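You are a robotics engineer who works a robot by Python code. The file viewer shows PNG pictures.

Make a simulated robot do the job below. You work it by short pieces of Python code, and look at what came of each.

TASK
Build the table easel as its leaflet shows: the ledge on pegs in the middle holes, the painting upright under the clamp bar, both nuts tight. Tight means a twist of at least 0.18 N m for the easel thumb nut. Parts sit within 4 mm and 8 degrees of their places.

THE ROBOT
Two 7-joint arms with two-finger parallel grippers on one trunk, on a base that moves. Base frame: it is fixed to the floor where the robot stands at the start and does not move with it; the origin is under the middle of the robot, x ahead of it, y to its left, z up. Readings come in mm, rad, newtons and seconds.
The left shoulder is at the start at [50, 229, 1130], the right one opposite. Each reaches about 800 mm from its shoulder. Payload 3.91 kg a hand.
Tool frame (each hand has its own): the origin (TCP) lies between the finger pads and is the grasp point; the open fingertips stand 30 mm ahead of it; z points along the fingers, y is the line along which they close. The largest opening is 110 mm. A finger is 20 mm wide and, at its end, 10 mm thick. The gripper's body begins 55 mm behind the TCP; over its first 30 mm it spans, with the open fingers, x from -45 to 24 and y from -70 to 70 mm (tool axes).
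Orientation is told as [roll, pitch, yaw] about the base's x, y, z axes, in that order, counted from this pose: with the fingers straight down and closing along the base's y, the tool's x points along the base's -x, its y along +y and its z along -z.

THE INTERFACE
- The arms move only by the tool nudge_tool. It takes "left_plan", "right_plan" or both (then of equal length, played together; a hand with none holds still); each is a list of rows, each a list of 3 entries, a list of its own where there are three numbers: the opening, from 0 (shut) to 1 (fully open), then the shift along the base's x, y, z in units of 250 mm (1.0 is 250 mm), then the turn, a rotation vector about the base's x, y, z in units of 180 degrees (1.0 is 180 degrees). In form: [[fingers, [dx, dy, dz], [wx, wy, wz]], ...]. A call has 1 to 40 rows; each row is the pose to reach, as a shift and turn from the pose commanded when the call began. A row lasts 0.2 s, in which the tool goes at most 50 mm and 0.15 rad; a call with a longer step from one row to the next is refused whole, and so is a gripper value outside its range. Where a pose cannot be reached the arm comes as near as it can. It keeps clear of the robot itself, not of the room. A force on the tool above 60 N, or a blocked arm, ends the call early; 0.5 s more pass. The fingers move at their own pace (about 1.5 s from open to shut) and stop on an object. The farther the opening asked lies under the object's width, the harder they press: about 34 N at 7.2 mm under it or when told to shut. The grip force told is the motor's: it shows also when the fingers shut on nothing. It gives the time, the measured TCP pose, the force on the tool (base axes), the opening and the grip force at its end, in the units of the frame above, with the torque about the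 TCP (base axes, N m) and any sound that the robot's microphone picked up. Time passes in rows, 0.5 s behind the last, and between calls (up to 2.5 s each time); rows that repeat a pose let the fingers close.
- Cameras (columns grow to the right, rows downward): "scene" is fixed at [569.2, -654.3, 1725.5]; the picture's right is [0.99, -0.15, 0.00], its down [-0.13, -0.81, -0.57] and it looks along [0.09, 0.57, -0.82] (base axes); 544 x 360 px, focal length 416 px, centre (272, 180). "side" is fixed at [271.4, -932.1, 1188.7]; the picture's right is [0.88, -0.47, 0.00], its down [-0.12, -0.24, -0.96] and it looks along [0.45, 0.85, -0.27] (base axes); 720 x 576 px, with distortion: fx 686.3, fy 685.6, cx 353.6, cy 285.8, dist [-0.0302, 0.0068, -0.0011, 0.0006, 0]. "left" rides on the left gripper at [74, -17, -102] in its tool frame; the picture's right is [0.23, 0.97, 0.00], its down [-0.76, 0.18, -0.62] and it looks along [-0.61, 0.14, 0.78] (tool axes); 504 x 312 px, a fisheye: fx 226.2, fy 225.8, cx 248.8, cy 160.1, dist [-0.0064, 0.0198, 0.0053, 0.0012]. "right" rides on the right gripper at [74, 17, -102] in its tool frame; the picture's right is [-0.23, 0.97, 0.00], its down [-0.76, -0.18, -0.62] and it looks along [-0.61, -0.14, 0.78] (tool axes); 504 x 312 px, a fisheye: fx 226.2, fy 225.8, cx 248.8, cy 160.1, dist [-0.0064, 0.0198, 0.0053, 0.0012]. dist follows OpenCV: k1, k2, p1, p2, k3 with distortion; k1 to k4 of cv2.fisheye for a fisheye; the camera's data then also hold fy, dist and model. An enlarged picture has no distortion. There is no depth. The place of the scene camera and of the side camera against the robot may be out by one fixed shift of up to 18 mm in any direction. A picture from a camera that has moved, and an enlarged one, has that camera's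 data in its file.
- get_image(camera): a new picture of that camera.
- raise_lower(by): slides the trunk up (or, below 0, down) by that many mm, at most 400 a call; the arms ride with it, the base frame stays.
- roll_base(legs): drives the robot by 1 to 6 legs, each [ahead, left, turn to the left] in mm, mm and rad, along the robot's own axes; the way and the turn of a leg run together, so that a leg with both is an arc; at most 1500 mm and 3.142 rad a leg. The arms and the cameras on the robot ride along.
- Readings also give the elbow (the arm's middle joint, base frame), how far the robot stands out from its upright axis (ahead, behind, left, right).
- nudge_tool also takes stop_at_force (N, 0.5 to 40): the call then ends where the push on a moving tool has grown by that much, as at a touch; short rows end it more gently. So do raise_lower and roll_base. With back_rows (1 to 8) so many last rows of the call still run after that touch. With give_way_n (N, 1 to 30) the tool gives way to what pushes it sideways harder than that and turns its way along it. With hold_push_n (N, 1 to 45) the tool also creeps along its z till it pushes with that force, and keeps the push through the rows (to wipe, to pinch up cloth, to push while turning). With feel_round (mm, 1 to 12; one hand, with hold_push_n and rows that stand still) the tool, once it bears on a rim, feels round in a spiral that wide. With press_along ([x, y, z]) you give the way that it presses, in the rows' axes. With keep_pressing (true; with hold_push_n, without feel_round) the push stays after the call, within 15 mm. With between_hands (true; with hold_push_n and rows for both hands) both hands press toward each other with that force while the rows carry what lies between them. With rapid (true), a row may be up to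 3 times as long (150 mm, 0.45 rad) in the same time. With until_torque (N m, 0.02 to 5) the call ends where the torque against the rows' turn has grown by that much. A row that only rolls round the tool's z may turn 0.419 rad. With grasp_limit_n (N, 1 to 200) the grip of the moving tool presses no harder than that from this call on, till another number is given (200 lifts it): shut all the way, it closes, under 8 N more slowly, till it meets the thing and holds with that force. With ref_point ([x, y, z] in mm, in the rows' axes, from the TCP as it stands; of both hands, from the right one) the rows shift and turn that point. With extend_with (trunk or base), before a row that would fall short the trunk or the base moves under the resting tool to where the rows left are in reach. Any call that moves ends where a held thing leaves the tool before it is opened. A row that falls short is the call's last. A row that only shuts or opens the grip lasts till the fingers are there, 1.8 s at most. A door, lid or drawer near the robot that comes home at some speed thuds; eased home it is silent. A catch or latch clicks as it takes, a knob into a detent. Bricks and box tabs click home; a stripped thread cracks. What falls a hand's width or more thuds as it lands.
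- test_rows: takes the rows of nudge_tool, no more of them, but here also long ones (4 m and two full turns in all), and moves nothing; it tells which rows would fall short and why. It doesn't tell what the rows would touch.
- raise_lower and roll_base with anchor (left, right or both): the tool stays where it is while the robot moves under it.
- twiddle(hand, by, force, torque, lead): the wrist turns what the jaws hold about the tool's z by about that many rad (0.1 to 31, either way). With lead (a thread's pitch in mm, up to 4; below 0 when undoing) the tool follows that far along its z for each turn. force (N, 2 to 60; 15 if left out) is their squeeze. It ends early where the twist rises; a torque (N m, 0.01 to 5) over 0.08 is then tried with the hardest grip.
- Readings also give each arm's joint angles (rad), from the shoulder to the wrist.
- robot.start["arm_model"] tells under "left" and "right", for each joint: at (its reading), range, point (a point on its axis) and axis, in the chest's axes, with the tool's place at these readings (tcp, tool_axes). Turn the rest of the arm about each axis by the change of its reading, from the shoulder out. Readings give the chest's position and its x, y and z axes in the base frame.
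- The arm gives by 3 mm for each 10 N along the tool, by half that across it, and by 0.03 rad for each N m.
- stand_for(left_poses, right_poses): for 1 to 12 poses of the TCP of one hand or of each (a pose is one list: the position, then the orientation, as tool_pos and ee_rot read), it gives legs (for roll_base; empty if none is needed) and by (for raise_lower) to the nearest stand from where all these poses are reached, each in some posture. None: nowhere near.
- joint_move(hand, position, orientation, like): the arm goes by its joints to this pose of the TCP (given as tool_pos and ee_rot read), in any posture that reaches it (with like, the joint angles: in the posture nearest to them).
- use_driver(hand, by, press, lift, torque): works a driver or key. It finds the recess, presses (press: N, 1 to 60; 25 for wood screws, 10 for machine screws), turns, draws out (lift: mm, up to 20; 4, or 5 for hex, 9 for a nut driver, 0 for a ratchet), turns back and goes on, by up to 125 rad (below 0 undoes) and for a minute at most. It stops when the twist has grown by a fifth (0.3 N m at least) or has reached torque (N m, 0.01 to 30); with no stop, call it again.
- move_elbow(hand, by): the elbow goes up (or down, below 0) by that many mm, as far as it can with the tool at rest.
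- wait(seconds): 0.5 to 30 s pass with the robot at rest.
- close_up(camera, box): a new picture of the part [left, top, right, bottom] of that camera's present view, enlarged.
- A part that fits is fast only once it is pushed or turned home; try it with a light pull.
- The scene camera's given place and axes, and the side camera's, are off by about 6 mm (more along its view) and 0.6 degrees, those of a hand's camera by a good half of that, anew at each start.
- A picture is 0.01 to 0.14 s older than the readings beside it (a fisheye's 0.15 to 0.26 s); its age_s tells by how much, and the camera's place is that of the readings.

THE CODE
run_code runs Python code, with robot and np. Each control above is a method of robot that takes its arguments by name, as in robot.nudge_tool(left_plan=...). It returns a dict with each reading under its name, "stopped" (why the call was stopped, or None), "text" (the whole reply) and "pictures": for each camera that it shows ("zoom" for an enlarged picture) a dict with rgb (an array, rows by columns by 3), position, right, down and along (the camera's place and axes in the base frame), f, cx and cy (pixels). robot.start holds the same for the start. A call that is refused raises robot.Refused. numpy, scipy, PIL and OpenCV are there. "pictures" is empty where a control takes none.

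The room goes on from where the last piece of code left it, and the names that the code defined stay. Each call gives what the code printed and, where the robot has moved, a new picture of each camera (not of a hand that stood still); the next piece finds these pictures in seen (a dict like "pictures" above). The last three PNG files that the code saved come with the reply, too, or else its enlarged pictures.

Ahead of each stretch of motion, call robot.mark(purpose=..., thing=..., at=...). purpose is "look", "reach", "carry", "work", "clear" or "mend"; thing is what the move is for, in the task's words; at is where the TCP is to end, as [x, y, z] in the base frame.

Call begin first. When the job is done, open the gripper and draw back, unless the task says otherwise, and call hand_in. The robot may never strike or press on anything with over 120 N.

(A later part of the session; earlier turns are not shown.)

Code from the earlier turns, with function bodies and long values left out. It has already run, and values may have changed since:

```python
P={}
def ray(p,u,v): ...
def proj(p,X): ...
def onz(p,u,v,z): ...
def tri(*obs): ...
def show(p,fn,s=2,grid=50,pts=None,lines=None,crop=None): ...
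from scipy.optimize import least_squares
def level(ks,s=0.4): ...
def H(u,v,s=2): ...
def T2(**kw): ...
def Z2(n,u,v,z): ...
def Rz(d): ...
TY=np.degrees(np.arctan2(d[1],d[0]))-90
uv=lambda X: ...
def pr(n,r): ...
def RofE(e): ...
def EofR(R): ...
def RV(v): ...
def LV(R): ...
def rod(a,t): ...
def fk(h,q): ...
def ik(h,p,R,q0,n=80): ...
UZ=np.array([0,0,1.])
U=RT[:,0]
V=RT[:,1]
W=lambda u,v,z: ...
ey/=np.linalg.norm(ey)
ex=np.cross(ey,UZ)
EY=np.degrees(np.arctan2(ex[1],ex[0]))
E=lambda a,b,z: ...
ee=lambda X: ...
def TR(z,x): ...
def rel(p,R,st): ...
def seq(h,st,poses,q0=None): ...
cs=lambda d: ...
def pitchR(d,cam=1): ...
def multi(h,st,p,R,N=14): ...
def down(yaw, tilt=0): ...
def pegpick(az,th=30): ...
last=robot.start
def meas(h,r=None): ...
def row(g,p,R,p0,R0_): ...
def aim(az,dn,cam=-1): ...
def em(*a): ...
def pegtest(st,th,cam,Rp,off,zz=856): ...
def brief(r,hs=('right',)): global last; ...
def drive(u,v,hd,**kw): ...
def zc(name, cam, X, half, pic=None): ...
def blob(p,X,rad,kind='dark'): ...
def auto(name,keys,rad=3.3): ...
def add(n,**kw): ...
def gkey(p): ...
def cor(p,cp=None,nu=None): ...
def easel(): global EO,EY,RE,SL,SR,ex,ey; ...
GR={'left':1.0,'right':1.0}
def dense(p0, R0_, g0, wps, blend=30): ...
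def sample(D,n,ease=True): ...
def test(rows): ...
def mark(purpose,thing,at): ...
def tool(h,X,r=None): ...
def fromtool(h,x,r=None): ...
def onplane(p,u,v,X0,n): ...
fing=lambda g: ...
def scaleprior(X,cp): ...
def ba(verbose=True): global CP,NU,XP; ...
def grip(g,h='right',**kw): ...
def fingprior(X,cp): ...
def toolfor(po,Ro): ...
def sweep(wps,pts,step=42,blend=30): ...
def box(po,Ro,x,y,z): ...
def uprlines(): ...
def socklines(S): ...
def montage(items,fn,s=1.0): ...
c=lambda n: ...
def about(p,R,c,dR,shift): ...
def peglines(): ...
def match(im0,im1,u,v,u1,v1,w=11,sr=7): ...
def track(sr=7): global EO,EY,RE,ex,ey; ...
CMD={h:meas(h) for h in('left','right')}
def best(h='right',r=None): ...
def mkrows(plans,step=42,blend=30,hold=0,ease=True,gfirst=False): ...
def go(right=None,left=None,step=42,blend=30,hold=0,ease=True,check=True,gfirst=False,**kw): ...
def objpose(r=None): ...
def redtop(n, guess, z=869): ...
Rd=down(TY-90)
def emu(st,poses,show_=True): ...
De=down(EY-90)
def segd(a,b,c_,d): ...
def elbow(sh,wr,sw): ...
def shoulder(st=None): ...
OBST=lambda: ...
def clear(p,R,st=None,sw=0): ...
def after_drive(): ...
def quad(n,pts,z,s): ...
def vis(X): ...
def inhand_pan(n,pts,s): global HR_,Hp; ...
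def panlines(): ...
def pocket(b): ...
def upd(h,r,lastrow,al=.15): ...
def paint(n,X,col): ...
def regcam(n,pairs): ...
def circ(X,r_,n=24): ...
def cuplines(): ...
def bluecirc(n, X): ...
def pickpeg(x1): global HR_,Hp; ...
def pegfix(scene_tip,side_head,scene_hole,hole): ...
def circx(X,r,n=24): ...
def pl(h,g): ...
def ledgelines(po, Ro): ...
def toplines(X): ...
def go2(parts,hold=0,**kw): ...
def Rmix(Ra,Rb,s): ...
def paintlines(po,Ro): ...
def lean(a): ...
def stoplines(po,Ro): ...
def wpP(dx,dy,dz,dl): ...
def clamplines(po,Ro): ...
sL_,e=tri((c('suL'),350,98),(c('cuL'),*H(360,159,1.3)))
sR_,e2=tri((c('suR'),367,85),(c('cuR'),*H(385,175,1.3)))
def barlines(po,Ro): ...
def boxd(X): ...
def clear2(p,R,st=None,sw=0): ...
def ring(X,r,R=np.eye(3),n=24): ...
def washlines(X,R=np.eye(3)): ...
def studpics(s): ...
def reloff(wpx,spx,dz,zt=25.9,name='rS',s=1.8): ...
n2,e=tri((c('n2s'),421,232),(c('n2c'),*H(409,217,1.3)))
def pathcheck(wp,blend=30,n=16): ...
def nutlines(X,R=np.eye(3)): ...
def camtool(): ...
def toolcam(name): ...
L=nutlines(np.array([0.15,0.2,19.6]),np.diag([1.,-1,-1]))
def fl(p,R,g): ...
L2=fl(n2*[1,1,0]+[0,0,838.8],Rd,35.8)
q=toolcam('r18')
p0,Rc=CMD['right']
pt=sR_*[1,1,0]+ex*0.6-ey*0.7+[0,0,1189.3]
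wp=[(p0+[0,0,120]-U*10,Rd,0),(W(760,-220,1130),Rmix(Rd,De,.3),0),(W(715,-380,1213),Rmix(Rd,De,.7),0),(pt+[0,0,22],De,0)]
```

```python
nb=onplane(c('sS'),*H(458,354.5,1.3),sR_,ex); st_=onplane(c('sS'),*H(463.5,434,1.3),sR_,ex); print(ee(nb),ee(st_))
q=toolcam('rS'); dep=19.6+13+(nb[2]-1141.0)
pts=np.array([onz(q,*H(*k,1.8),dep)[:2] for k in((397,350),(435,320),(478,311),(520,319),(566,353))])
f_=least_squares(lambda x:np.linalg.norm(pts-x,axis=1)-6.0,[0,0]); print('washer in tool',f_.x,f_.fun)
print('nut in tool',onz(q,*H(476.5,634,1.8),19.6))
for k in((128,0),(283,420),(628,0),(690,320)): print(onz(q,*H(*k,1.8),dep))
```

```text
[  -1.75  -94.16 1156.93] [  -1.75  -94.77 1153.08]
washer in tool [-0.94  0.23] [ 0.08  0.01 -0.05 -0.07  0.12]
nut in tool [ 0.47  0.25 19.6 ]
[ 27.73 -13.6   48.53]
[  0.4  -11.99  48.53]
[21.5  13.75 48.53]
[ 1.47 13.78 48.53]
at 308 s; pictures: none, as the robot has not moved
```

```python
p0,Rc=CMD['right']
p1=p0+ex*0.2-ey*0.65
r=go2([([(p1-[0,0,2],Rc,0)],2.2,1,False),([(p1-[0,0,8],Rc,0)],1.0,1,False)],stop_at_force=3)
studpics(sR_)
```

```text
8 rows
right p [ 805.3 -408.7 1181.7] uv [ 660.42 -615.95 1181.7 ] E [  -0.82  -95.87 1181.7 ] rot [ -0.06   0.06 -62.51] F [0.3, 0.3, 0.4] T [0.0, -0.02, 0.0] gap 24.0 grip 33.5
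   q [1.819, 1.328, -1.531, 0.909, -1.7, 1.829, -2.114] elbow uv [ 394.32 -496.07 1297.8 ]
   stopped: None | t 309.8 chest [195.2, 68.6, 1274.7]
   > right joints allow a turn about the tool's z of: [5.061, -0.873]
   > stops so far: 1
   meas-cmd (E axes) [0.58 0.29 0.68] [ 0.02  0.05 -0.17]
at 310 s; pictures: scene, right, side, a.png, b.png, c.png
```

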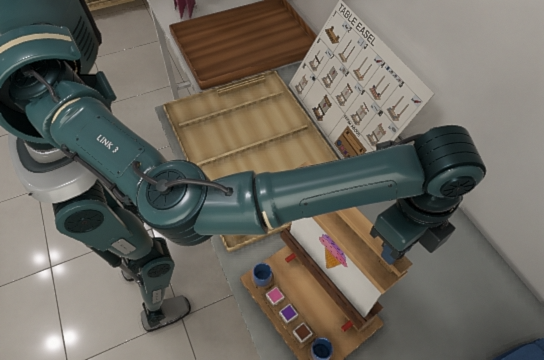

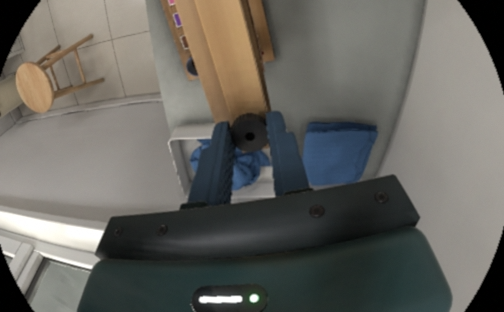

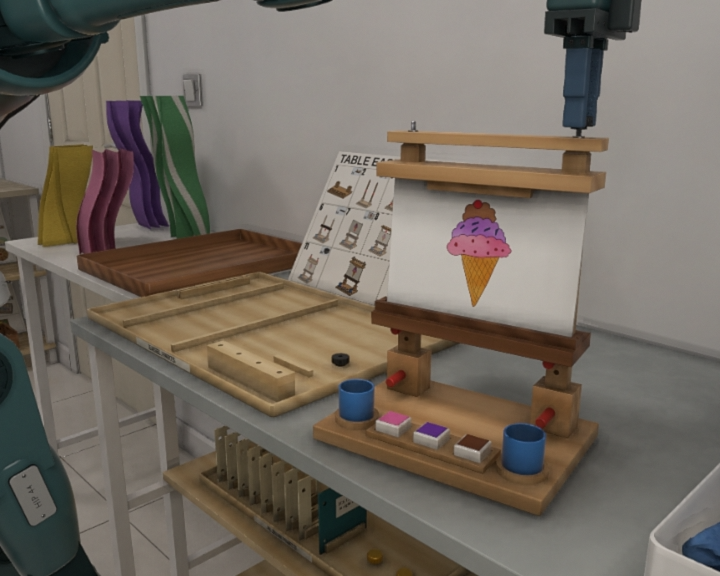

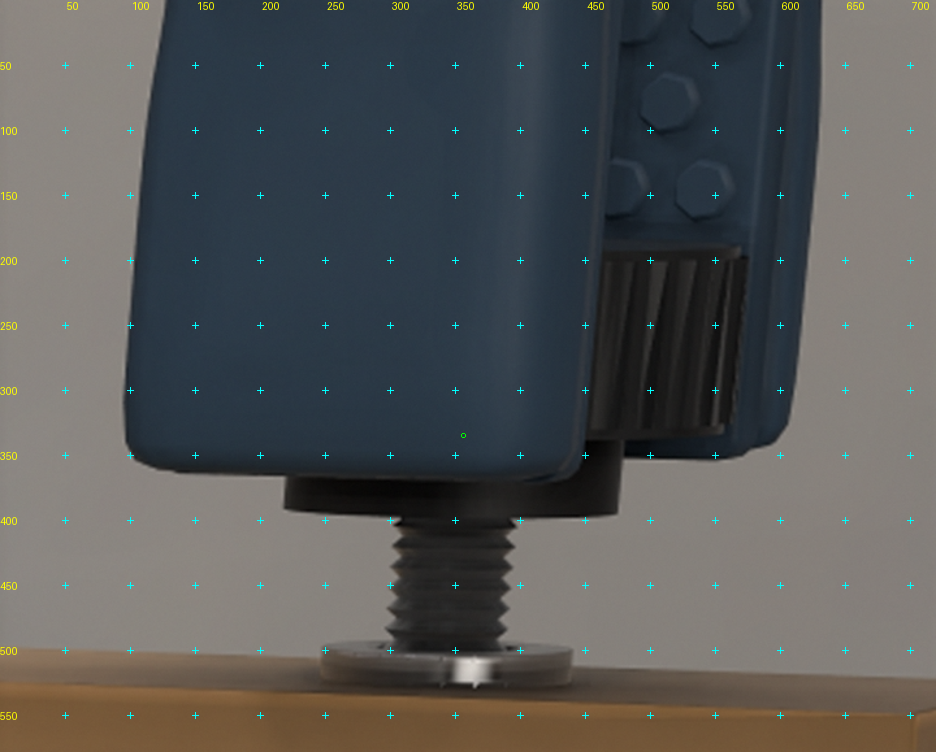

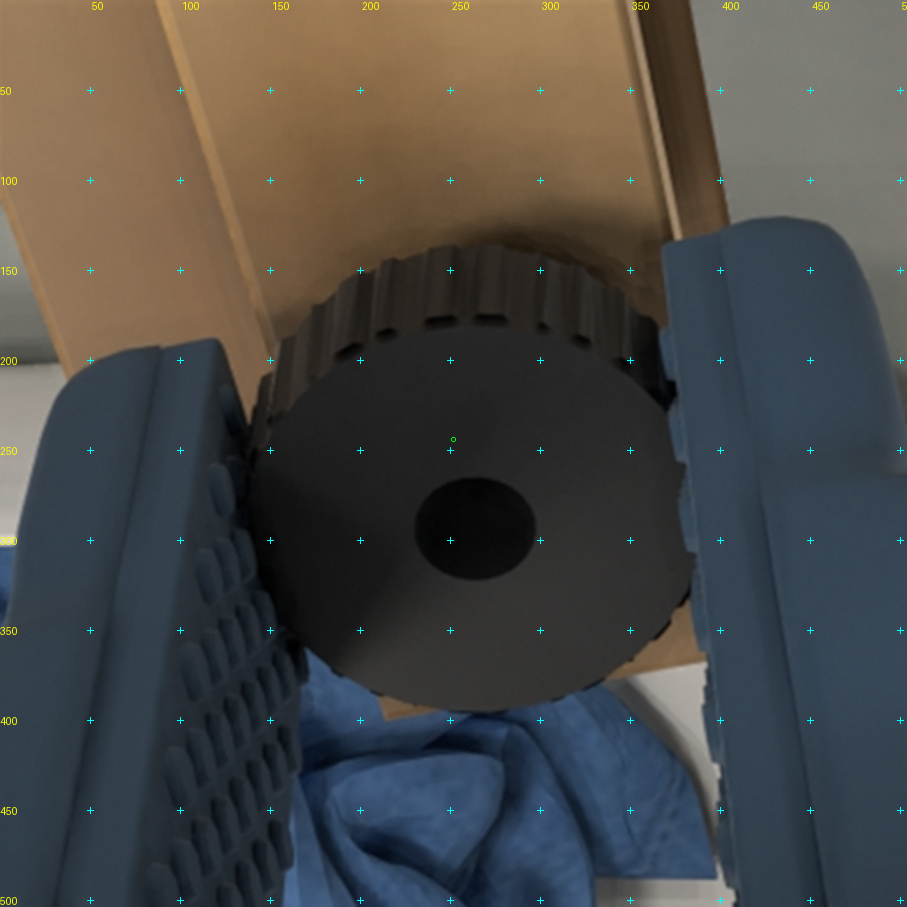

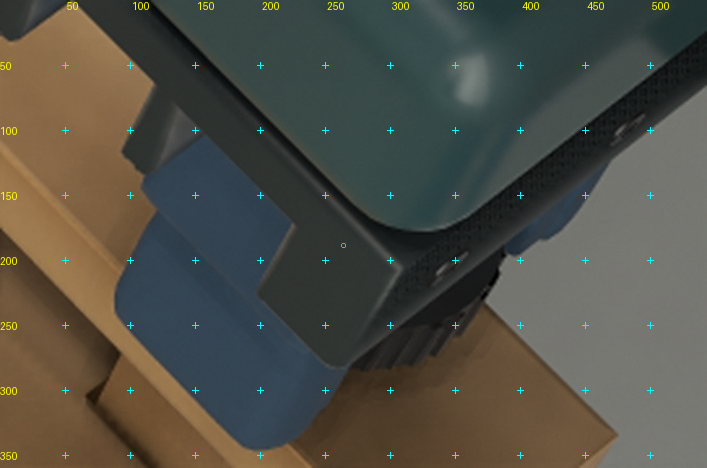

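```python
p0,Rc=CMD['right']
r=go2([([(p0-ey*0.15-[0,0,6],Rc,0)],0.75,1,False)],stop_at_force=3)
zc('sS','side',sR_+[0,0,3],22); show(c('sS'),'a.png',1.3,pts=[sR_])
```

```text
9 rows
right p [ 805.9 -409.3 1179.6] uv [ 660.83 -616.69 1179.6 ] E [  -0.57  -96.68 1179.6 ] rot [  0.06   0.06 -62.51] F [0.0, -0.5, 0.3] T [0.04, -0.01, -0.03] gap 24.0 grip 34.0
   q [1.812, 1.332, -1.531, 0.913, -1.696, 1.822, -2.112] elbow uv [ 391.75 -500.64 1296.5 ]
   stopped: stopped in row 7 (right hand): the force on the tool changed by as much as was asked; the commanded pose now lies on the row's line, as far along as the tool got | t 311.8 chest [195.1, 68.6, 1274.7]
   > right joints allow a turn about the tool's z of: [5.061, -0.873]
   > stops so far: 1
   > stopped in row 7 (right hand): the force on the tool changed by as much as was asked; the commanded pose now lies on the row's line, as far along as the tool got
   meas-cmd (E axes) [ 0.42 -0.12  4.21] [ 0.02 -0.05 -0.17]
at 312 s; pictures: scene, side, a.png
```

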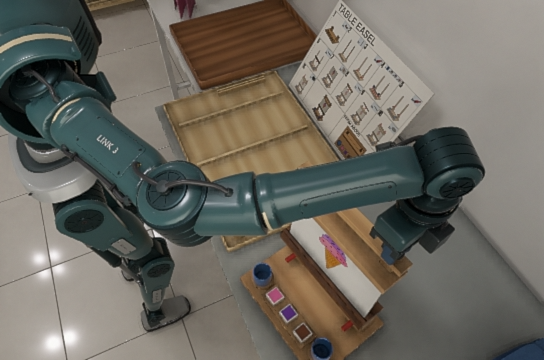

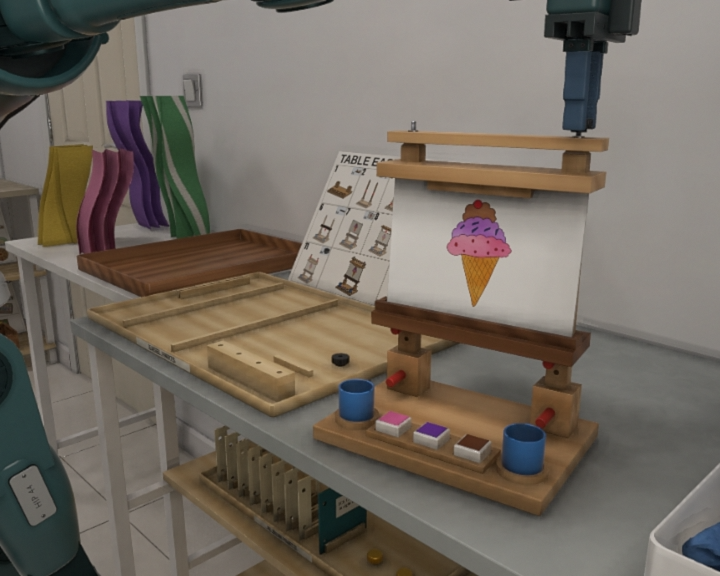

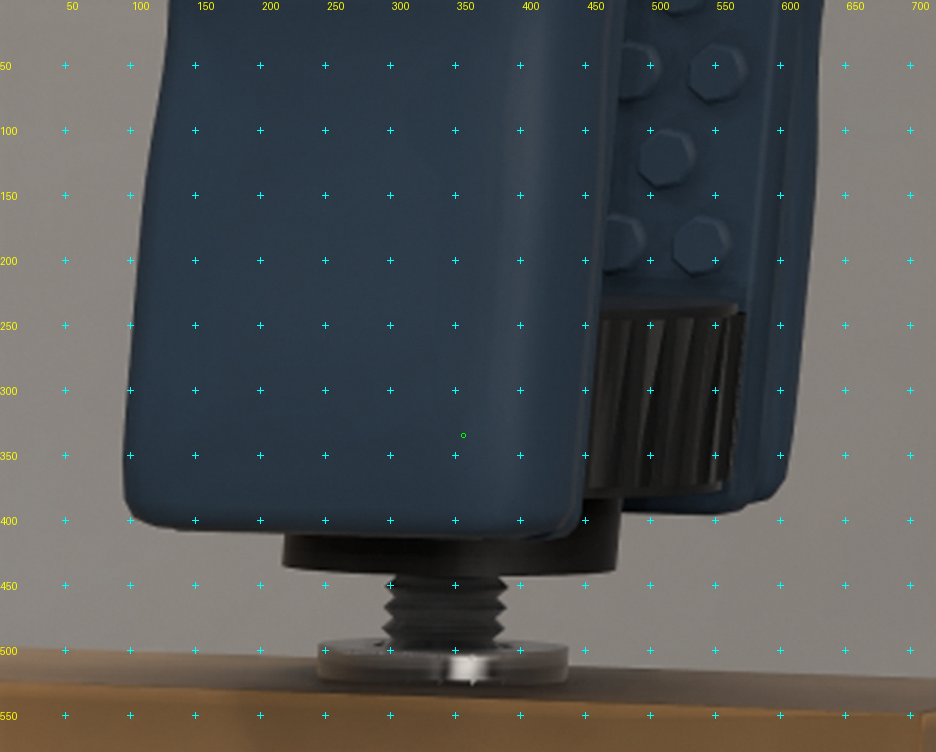

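```python
mark('work','easel thumb nut',sR_*[1,1,0]+[0,0,1176])
r=robot.twiddle(hand='right',by=13,force=15,torque=0.26,lead=1.0); brief(r); after_drive()
zc('sS','side',sR_+[0,0,3],22); show(c('sS'),'a.png',1.3,pts=[sR_])
```

```text
right p [ 805.5 -409.  1177.5] uv [ 660.53 -616.29 1177.5 ] E [  -0.79  -96.22 1177.5 ] rot [ 0.29 -0.52 92.65] F [-0.2, -0.1, -0.7] T [0.03, 0.02, -0.01] gap 38.8 grip 0.1
   q [1.403, 1.29, -0.909, 0.901, -1.925, 1.93, 1.426] elbow uv [ 401.8  -495.42 1270.2 ]
   stopped: None | t 350.1 chest [195.1, 68.6, 1274.7]
   > stops so far: 1
   > fingers rolled: 13.003
   > strokes: 5
at 350 s; pictures: scene, right, side, a.png
```

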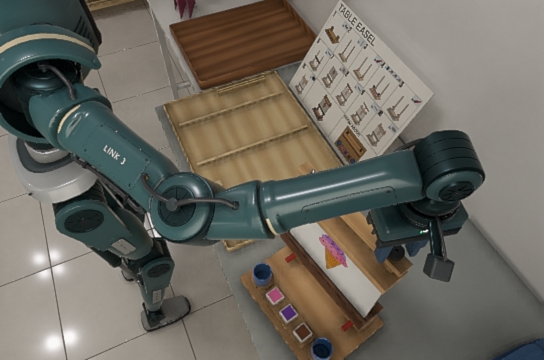

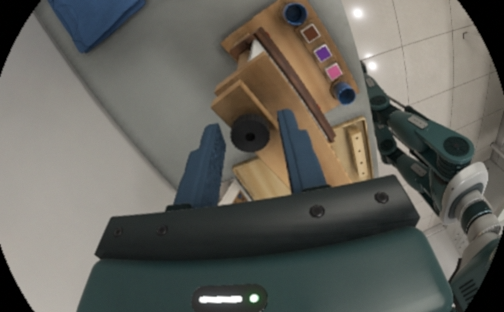

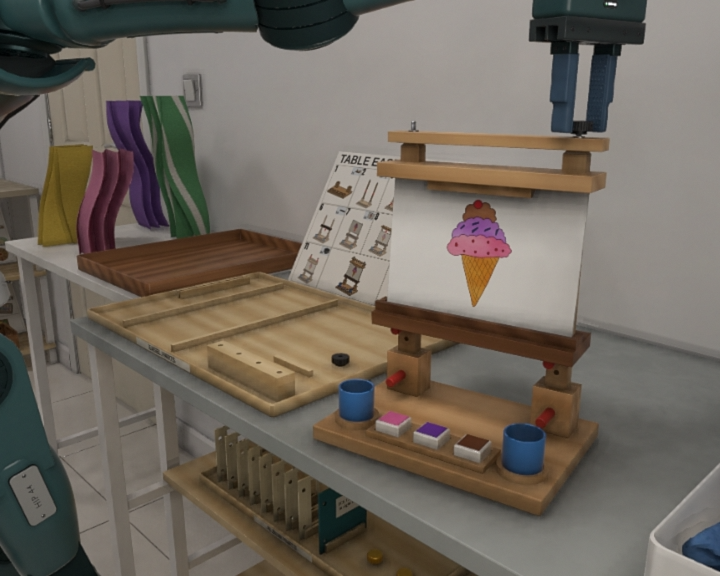

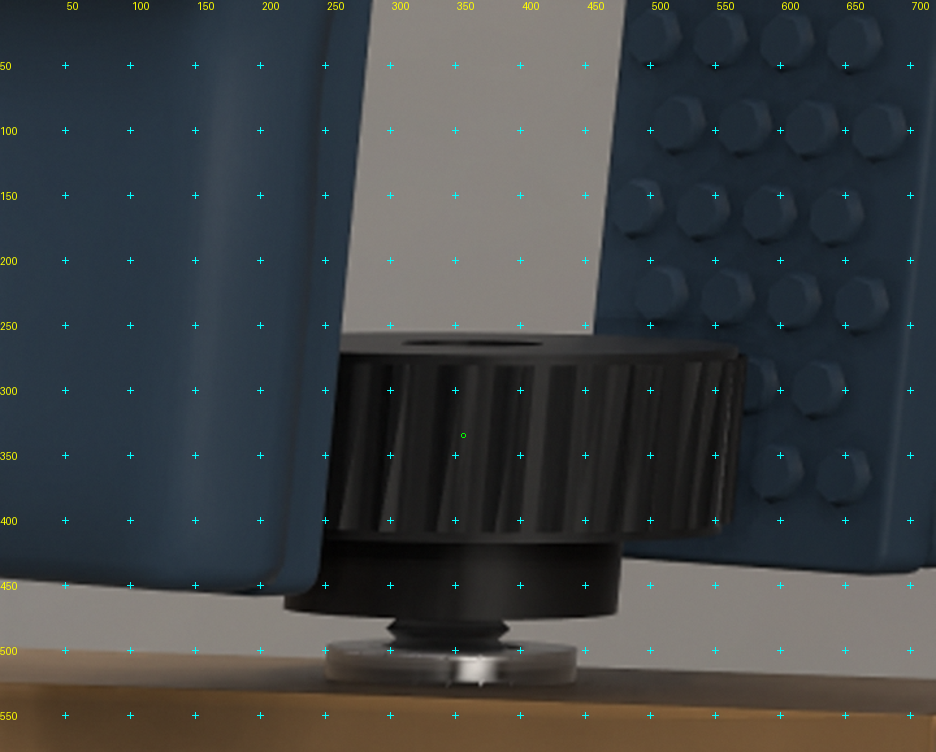

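```python
r=robot.twiddle(hand='right',by=18,force=15,torque=0.26,lead=1.0); brief(r); after_drive()
zc('sS','side',sR_+[0,0,3],22); show(c('sS'),'a.png',1.3,pts=[sR_]); print(r['text'])
```

```text
right p [ 806.3 -409.7 1175. ] uv [ 661.1  -617.19 1175.  ] E [  -0.4   -97.22 1175.  ] rot [ 0.69 -0.69 48.41] F [0.2, 0.0, 0.7] T [-0.03, -0.02, -0.02] gap 38.7 grip 0.0
   q [1.286, 1.265, -0.716, 0.901, -2.009, 1.96, 2.182] elbow uv [ 408.84 -491.94 1258.2 ]
   stopped: the twist at the wrist rose to the torque asked for | t 404.9 chest [195.1, 68.6, 1274.7]
   > stops so far: 1
   > fingers rolled: 13.195
   > strokes: 6
   > stopped: the twist at the wrist rose to the torque asked for
clock: 404.9
left_tool_pos: [325.4, 544.2, 1240.6]
left_ee_rot: [-3.137, 1.433, -0.839]
left_force: [0.1, 0.1, 1.0]
left_mean force: [0.12, -0.14, 0.05]
left_ft_torque: [0.0, 0.0, 0.01]
left_finger_gap: 110.0
left_grip_force: 0.0
left_joint angles: [1.536, 1.995, -1.745, 1.876, 0.136, 1.367, -1.808]
left_elbow: [-49.1, 531.4, 1275.2]
right_tool_pos: [806.3, -409.7, 1175.0]
right_ee_rot: [0.012, -0.012, 0.845]
right_force: [0.2, 0.0, 0.7]
right_mean force: [-0.37, -0.01, -0.03]
right_ft_torque: [-0.03, -0.02, -0.02]
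right_finger_gap: 38.7
right_grip_force: 0.0
right_joint angles: [1.286, 1.265, -0.716, 0.901, -2.009, 1.96, 2.182]
right_elbow: [529.2, -359.3, 1258.2]
trunk travel left (down, up): [-495.0, 8.0]
robot x, y, heading: [195.9, 68.2, 0.375]
stands out: [443.0, 295.0, 622.0, 729.0]
chest position: [195.1, 68.6, 1274.7]
chest axes: [[0.9319, 0.3628, 0.0], [-0.3628, 0.9319, 0.0], [0.0, 0.0, 1.0]]
stops so far: 1
fingers rolled: 13.195
strokes: 6
stopped: the twist at the wrist rose to the torque asked for
at 405 s; pictures: scene, right, side, a.png
```

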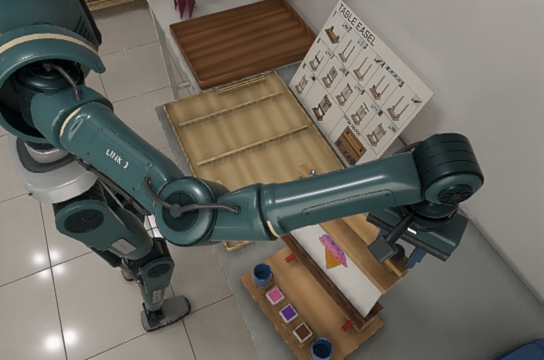

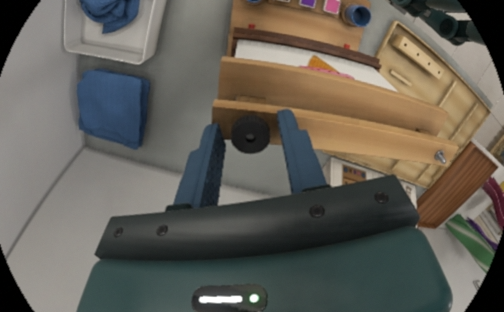

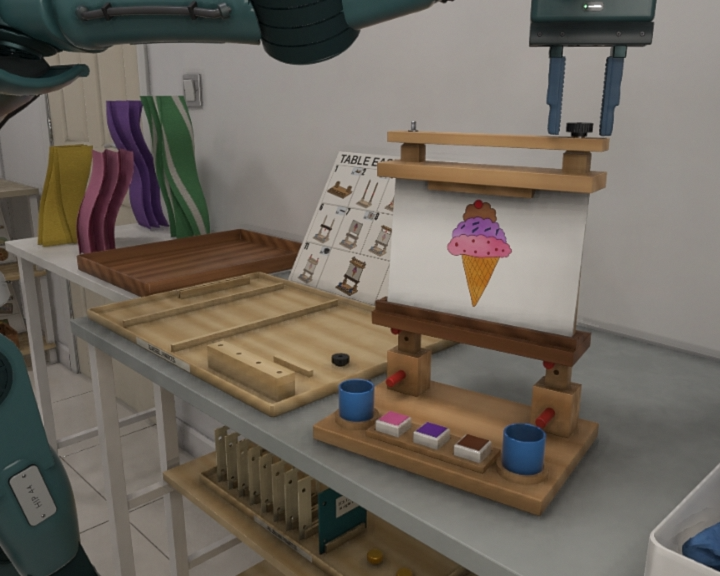

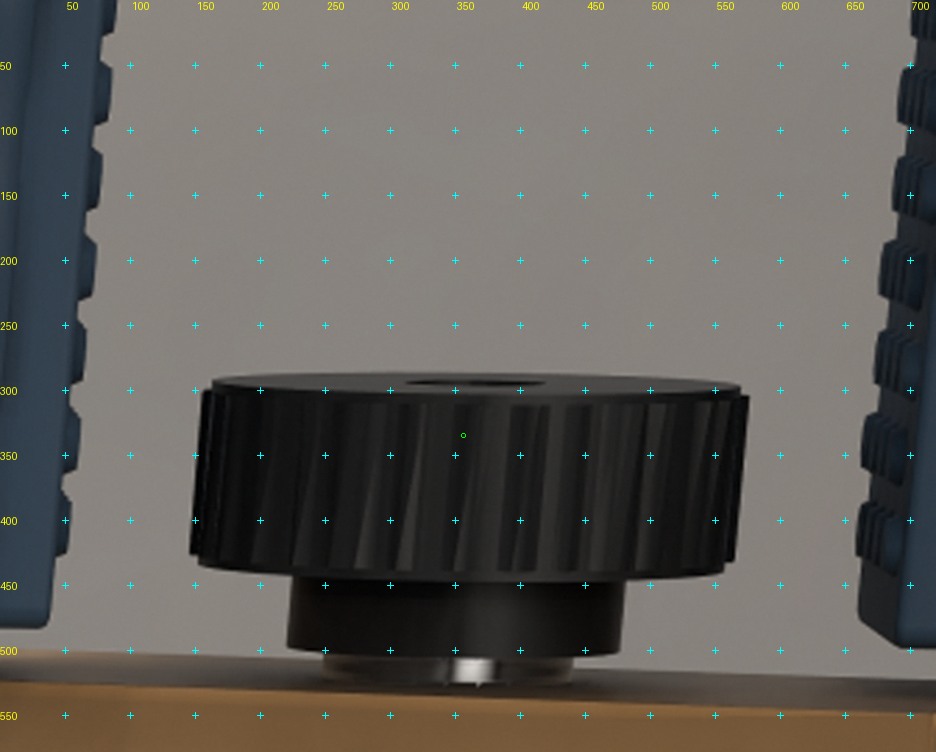

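```python
n1=W(637.6,-285.4,819.1); Rn=down(TY-180); Dn=down(EY-180)
for st in [(207,11,21.5,145),(190,70,21.5,145),(180,80,21.5,145),(175,90,21.5,145),(160,70,21.5,145),(175,100,25,145),(175,85,18,145)]:
    print(st,round(np.hypot(485-st[0],182-st[1])),[clear2(n1+[0,0,19.5],Rn,st,sw)[0] for sw in (-5,0,10,20,30)],clear2(n1+[0,0,19.5],Rn,st)[1],clear2(E(-1.5,95,1180),Dn,st)[1])
st=(178,85,21.5,145)
print(emu(st,[(W(637,-285,1200),Rn),(n1+[0,0,19.5],Rn),(W(637,-285,1200),Rn),(E(-1.5,95,1215),Dn),(E(-1.5,95,1175),Dn)]))
```

```text
(207, 11, 21.5, 145) 326 [24, 20, 14, 10, 14] 442 417
(190, 70, 21.5, 145) 316 [49, 45, 40, 38, 39] 469 463
(180, 80, 21.5, 145) 322 [54, 51, 46, 44, 44] 480 477
(175, 90, 21.5, 145) 323 [58, 55, 51, 49, 49] 487 487
(160, 70, 21.5, 145) 344 [54, 51, 47, 45, 46] 493 487
(175, 100, 25, 145) 321 [60, 58, 54, 51, 51] 481 486
(175, 85, 18, 145) 325 [57, 55, 51, 49, 49] 495 492
every row is in reach
at 405 s; pictures: scene, side
```

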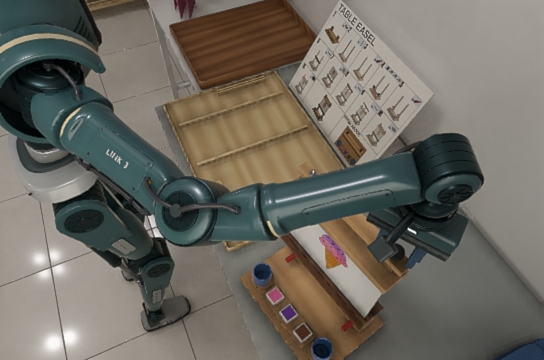

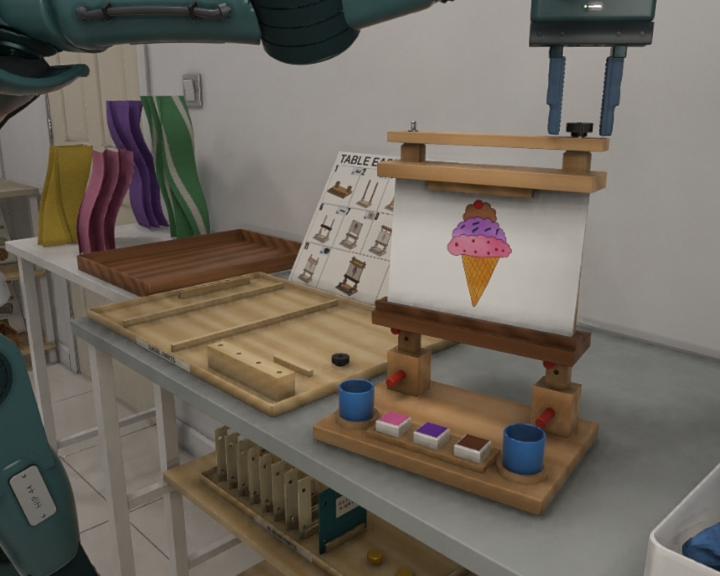

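```python
GR['right']=0.35
p0,Rc=CMD['right']
mark('clear','easel thumb nut',p0+[0,0,40])
Ra=down(48+25); Rb=down(48+90)
wp=[(p0+[0,0,36],down(48+2),0.35),(W(664,-560,1213),Ra,0.35),(W(669,-350,1205),Rb,0.31)]
r=go(right=wp,blend=16)
if r:
    mark('reach','thumb nut',n1+[0,0,19.5])
    drive(175,82,21.5); after_drive()
    x,y,th_=last['robot x, y, heading']; print(uv([x,y,0]),np.degrees(th_))
    zc('n1s','side',n1-[0,0,6],25); zc('n1c','scene',n1-[0,0,6],30)
    zc('sS','side',sL_-[0,0,6],22); zc('cS','scene',sL_-[0,0,6],25)
    montage([(P['n1s'],dict(pts=[n1])),(P['n1c'],dict(pts=[n1]))],'a.png',1); montage([(P['sS'],dict(pts=[sL_])),(P['cS'],dict(pts=[sL_]))],'b.png',1)
```

```text
14 rows
right p [ 738.8 -150.1 1204.9] uv [ 668.22 -349.05 1204.9 ] E [  60.53  164.   1204.9 ] rot [ -0.11   0.   138.2 ] F [0.2, -0.6, 0.6] T [-0.05, 0.0, -0.05] gap 33.9 grip 0.0
   q [1.484, 1.211, -1.08, 1.707, -1.546, 1.977, 1.593] elbow uv [ 428.53 -482.84 1276.6 ]
   stopped: None | t 408.2 chest [196.0, 68.9, 1277.3]
   > right joints allow a turn about the tool's z of: [1.396, -4.538]
   > stops so far: 1
   meas-cmd (E axes) [0.55 1.14 0.32] [ 0.03 -0.16  0.23]
right p [ 689.7  -91.9 1203.6] uv [ 637.18 -279.52 1203.6 ] E [  44.11  238.36 1203.6 ] rot [ -0.11   0.   138.14] F [0.3, 0.3, 1.2] T [-0.03, -0.04, 0.01] gap 33.9 grip 0.1
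   q [1.482, 1.211, -1.08, 1.707, -1.546, 1.977, 1.593] elbow uv [ 396.3  -413.48 1276.4 ]
left p [ 276.7  602.5 1240.5] uv [ 432.9   502.16 1240.5 ] E [   1.3  1045.16 1240.5 ] rot [-179.68   82.33  -48.13] F [0.5, -0.8, 0.4] T [0.0, -0.01, -0.02] gap 110.0 grip 0.1
   q [1.567, 1.997, -1.772, 1.874, 0.124, 1.365, -1.801] elbow uv [  69.7  592.5 1274.7]
   stopped: None | t 410.0 chest [145.8, 125.6, 1277.2]
   > stops so far: 1
[174.9  81.3   0. ] 21.428621537892788
at 410 s; pictures: scene, right, left, side, a.png, b.png
```

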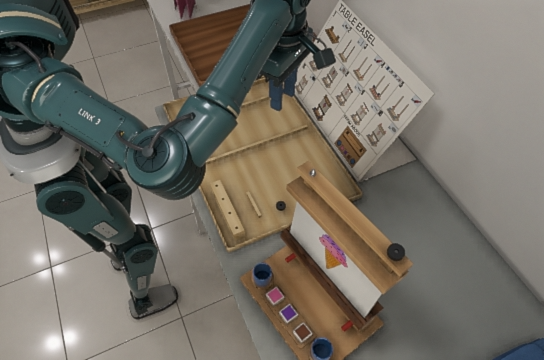

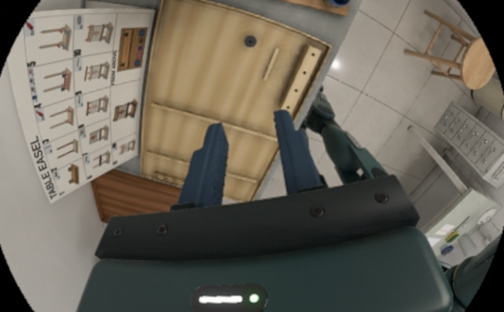

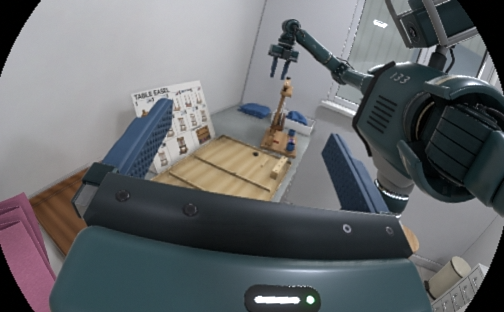

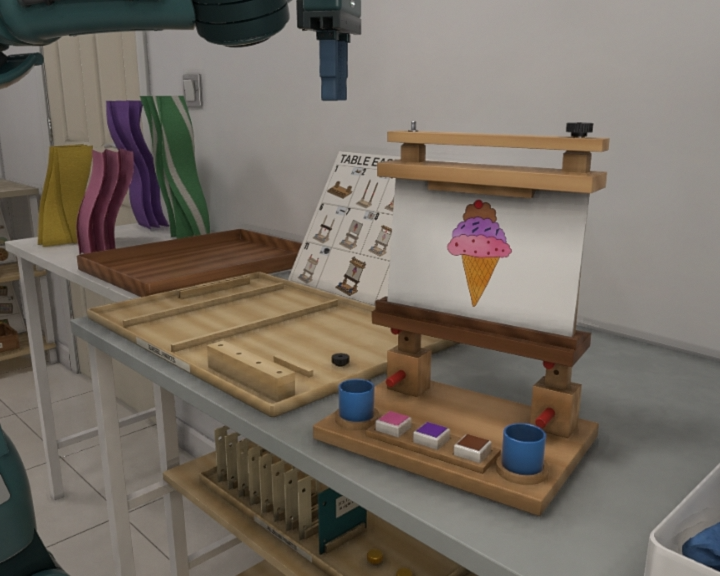

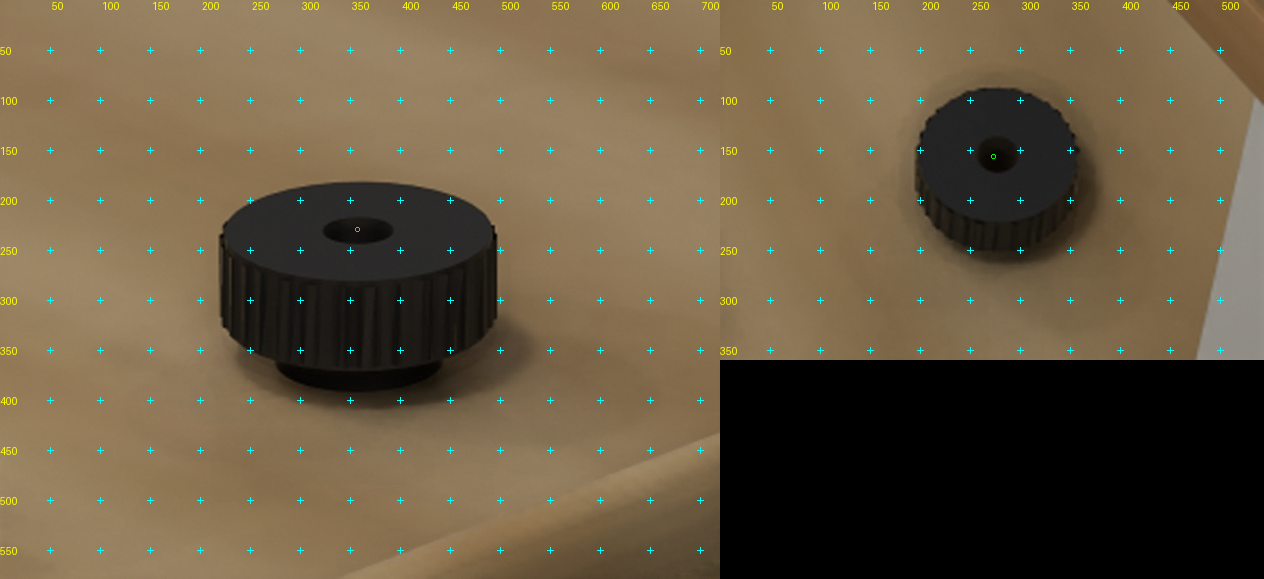

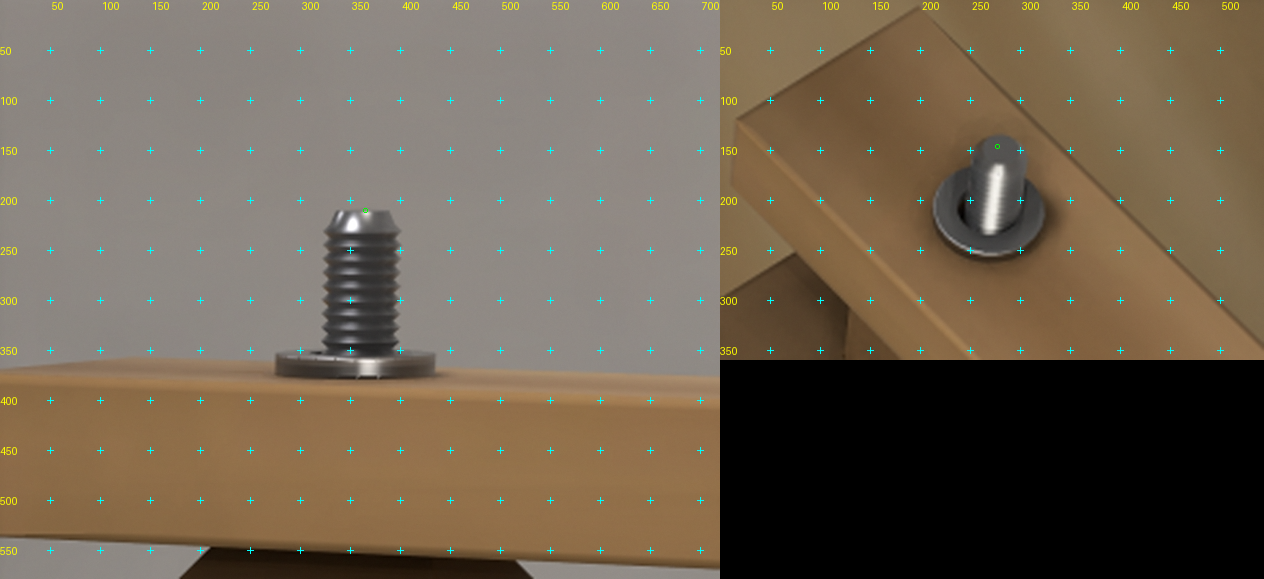

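```python
n1,e=tri((c('n1s'),358,230.5),(c('n1c'),277.5,154.5)); print(uv(n1),e)
sL_,e=tri((c('sS'),363,210),(c('cS'),279.5,149)); print(ee(sL_),e)
pg=n1*[1,1,0]+[0,0,838.9]
wp=[(W(637,-278,1060),Rn,0.31),(pg+[0,0,40],Rn,0.31)]
pathcheck(wp,30,8)
r=go2([(wp,42,30,True),([(pg+[0,0,18],Rn,0.31)],8,1,False)],hold=4)
zc('r17','right',n1,35); zc('s17','side',n1+[0,0,4],35); zc('c17','scene',n1,45)
q=toolcam('r17'); L=nutlines(np.array([0.15,0.2,37.6]),np.diag([1.,-1,-1])); L[0]=ring(np.array([0.15,0.2,37.6]),12.8)
L2=fl(n1*[1,1,0]+[0,0,856.7],Rn,36)
show(q,'a.png',1.6,lines=L[:2]); show(c('s17'),'b.png',1.2,lines=L2); show(c('c17'),'c.png',1.5,lines=L2)
```

```text
[ 638.31 -284.89  818.61] [0.1, 0.1]
[  -1.43   94.87 1153.08] [0.2, 0.2]
[ 637.4  -279.57 1185.83] 183 98
[ 637.29 -279.16 1152.5 ] 160 95
[ 637.19 -278.74 1119.16] 138 94
[ 637.08 -278.32 1085.82] 117 70
[ 637.2  -279.07 1032.06] 84 58
[ 637.74 -281.91  957.35] 55 64
[ 638.12 -283.9   905.05] 49 55
[ 638.31 -284.89  878.9 ] 46 52
21 rows
right p [691.  -96.4 857.8] uv [ 637.18 -284.2   857.8 ] E [ 43.17 233.77 857.8 ] rot [  -0.06    0.06 -164.1 ] F [0.0, -0.3, 0.2] T [-0.01, 0.01, 0.0] gap 33.9 grip 0.0
   q [0.883, 1.103, -1.374, 1.489, -1.854, 1.129, 0.511] elbow uv [ 394.11 -397.97 1182.9 ]
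   stopped: None | t 414.2 chest [145.4, 126.1, 1277.5]
   > right joints allow a turn about the tool's z of: [2.443, -3.491]
   > stops so far: 1
   meas-cmd (E axes) [-0.8   0.72  0.8 ] [ 0.02 -0.06 -0.14]
at 414 s; pictures: scene, right, side, a.png, b.png, c.png
```

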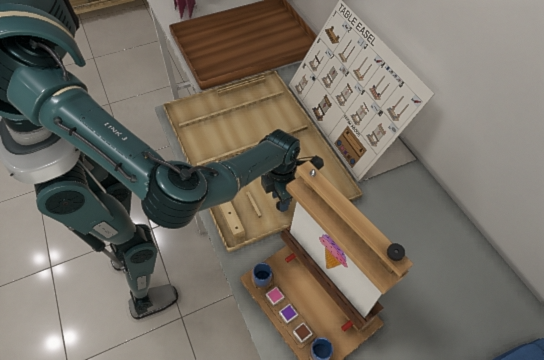

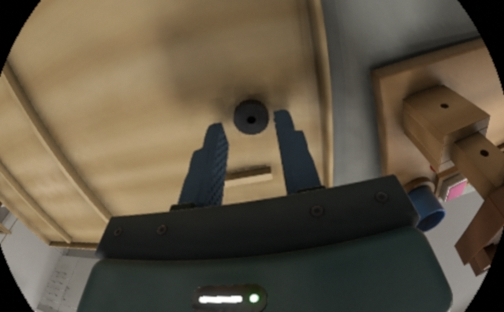

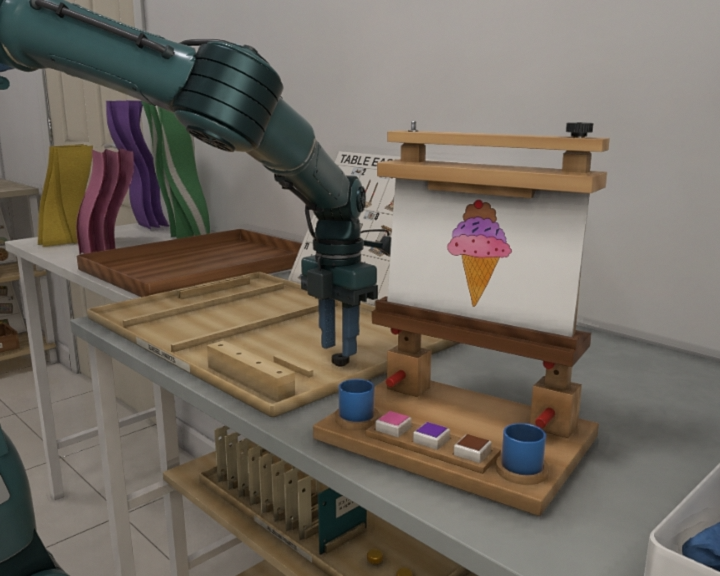

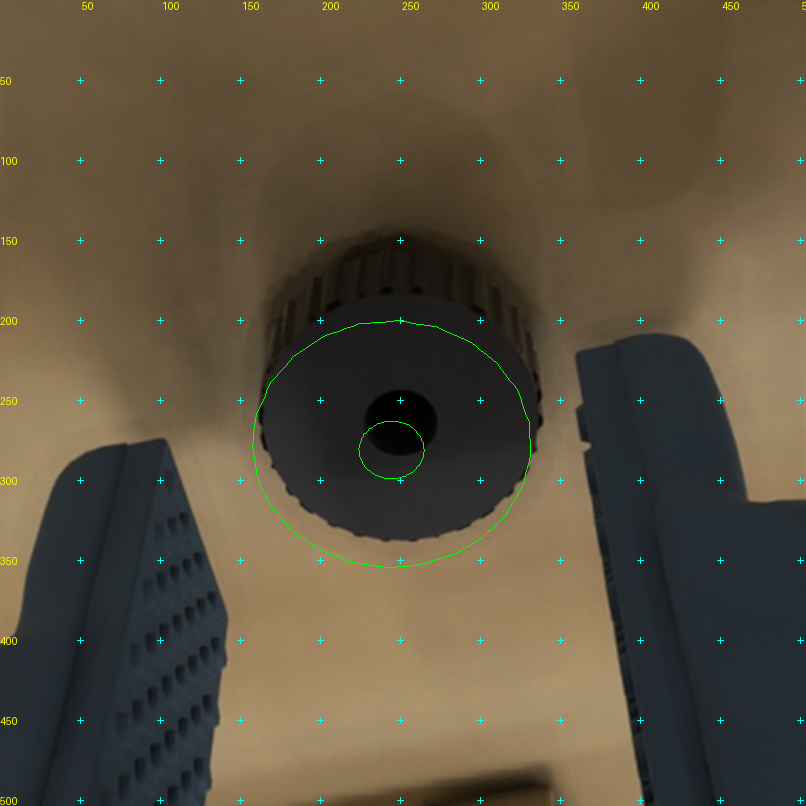

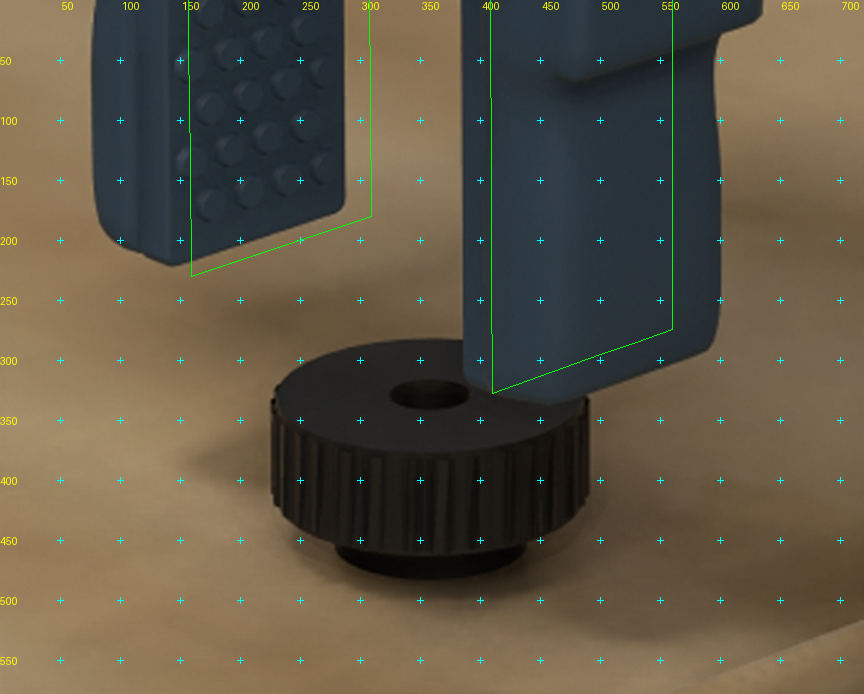

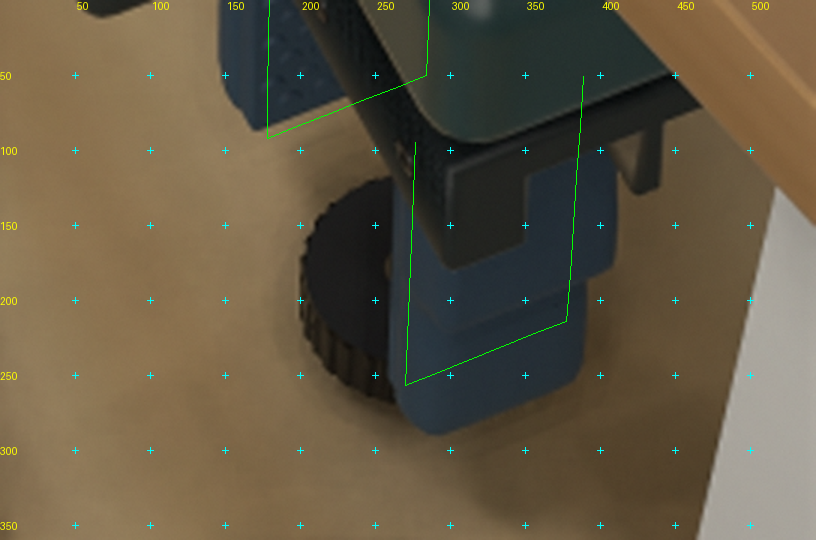

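```python
x,e=tri((c('s17'),*H(170,267,1.2)),(c('c17'),*H(253,131,1.5))); print('finger corner',uv(x),e,'-> TCP',uv(x+U*9.8-V*17.8+UZ*30))
dep=x[2]+30-n1[2]; print(dep,onz(q,*H(400.5,422.5,1.6),dep)-[.15,.2,0]); print(uv(CMD['right'][0]))
```

```text
finger corner [ 627.03 -265.68  827.48] [0.0, 0.0] -> TCP [ 636.83 -283.48  857.48]
38.8644454236437 [ 1.92  1.29 38.86]
[ 638.17 -284.81  857.02]
at 414 s; pictures: none, as the robot has not moved
```

```python
p0,Rc=CMD['right']
p1=p0+U*0.7-V*1.2
r=go2([([(p1-[0,0,5],Rc,0.31),(p1-[0,0,18.7],Rc,0.31)],5,1,False)],hold=3,stop_at_force=4)
zc('r18','right',n1,30); zc('s18','side',n1-[0,0,2],30)
q=toolcam('r18'); L=nutlines(np.array([0.15,0.2,19.6]),np.diag([1.,-1,-1])); L[0]=ring(np.array([0.15,0.2,19.6]),12.8)
show(q,'a.png',1.6,lines=L[:2]); show(c('s18'),'b.png',1.2,lines=fl(n1*[1,1,0]+[0,0,838.3],Rn,35.6))
```

```text
7 rows
right p [691.  -97.2 839.8] uv [ 636.96 -284.97  839.8 ] E [ 42.8  233.06 839.8 ] rot [  -0.06    0.06 -164.1 ] F [0.0, -0.1, -0.2] T [-0.01, 0.0, -0.01] gap 33.9 grip 0.1
   q [0.859, 1.072, -1.381, 1.436, -1.861, 1.093, 0.496] elbow uv [ 397.18 -392.4  1170.  ]
   stopped: None | t 415.8 chest [145.4, 126.1, 1277.5]
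   > right joints allow a turn about the tool's z of: [2.443, -3.491]
   > stops so far: 1
   meas-cmd (E axes) [-0.96  0.86  1.35] [-0.   -0.07 -0.17]
at 416 s; pictures: scene, right, side, a.png, b.png
```

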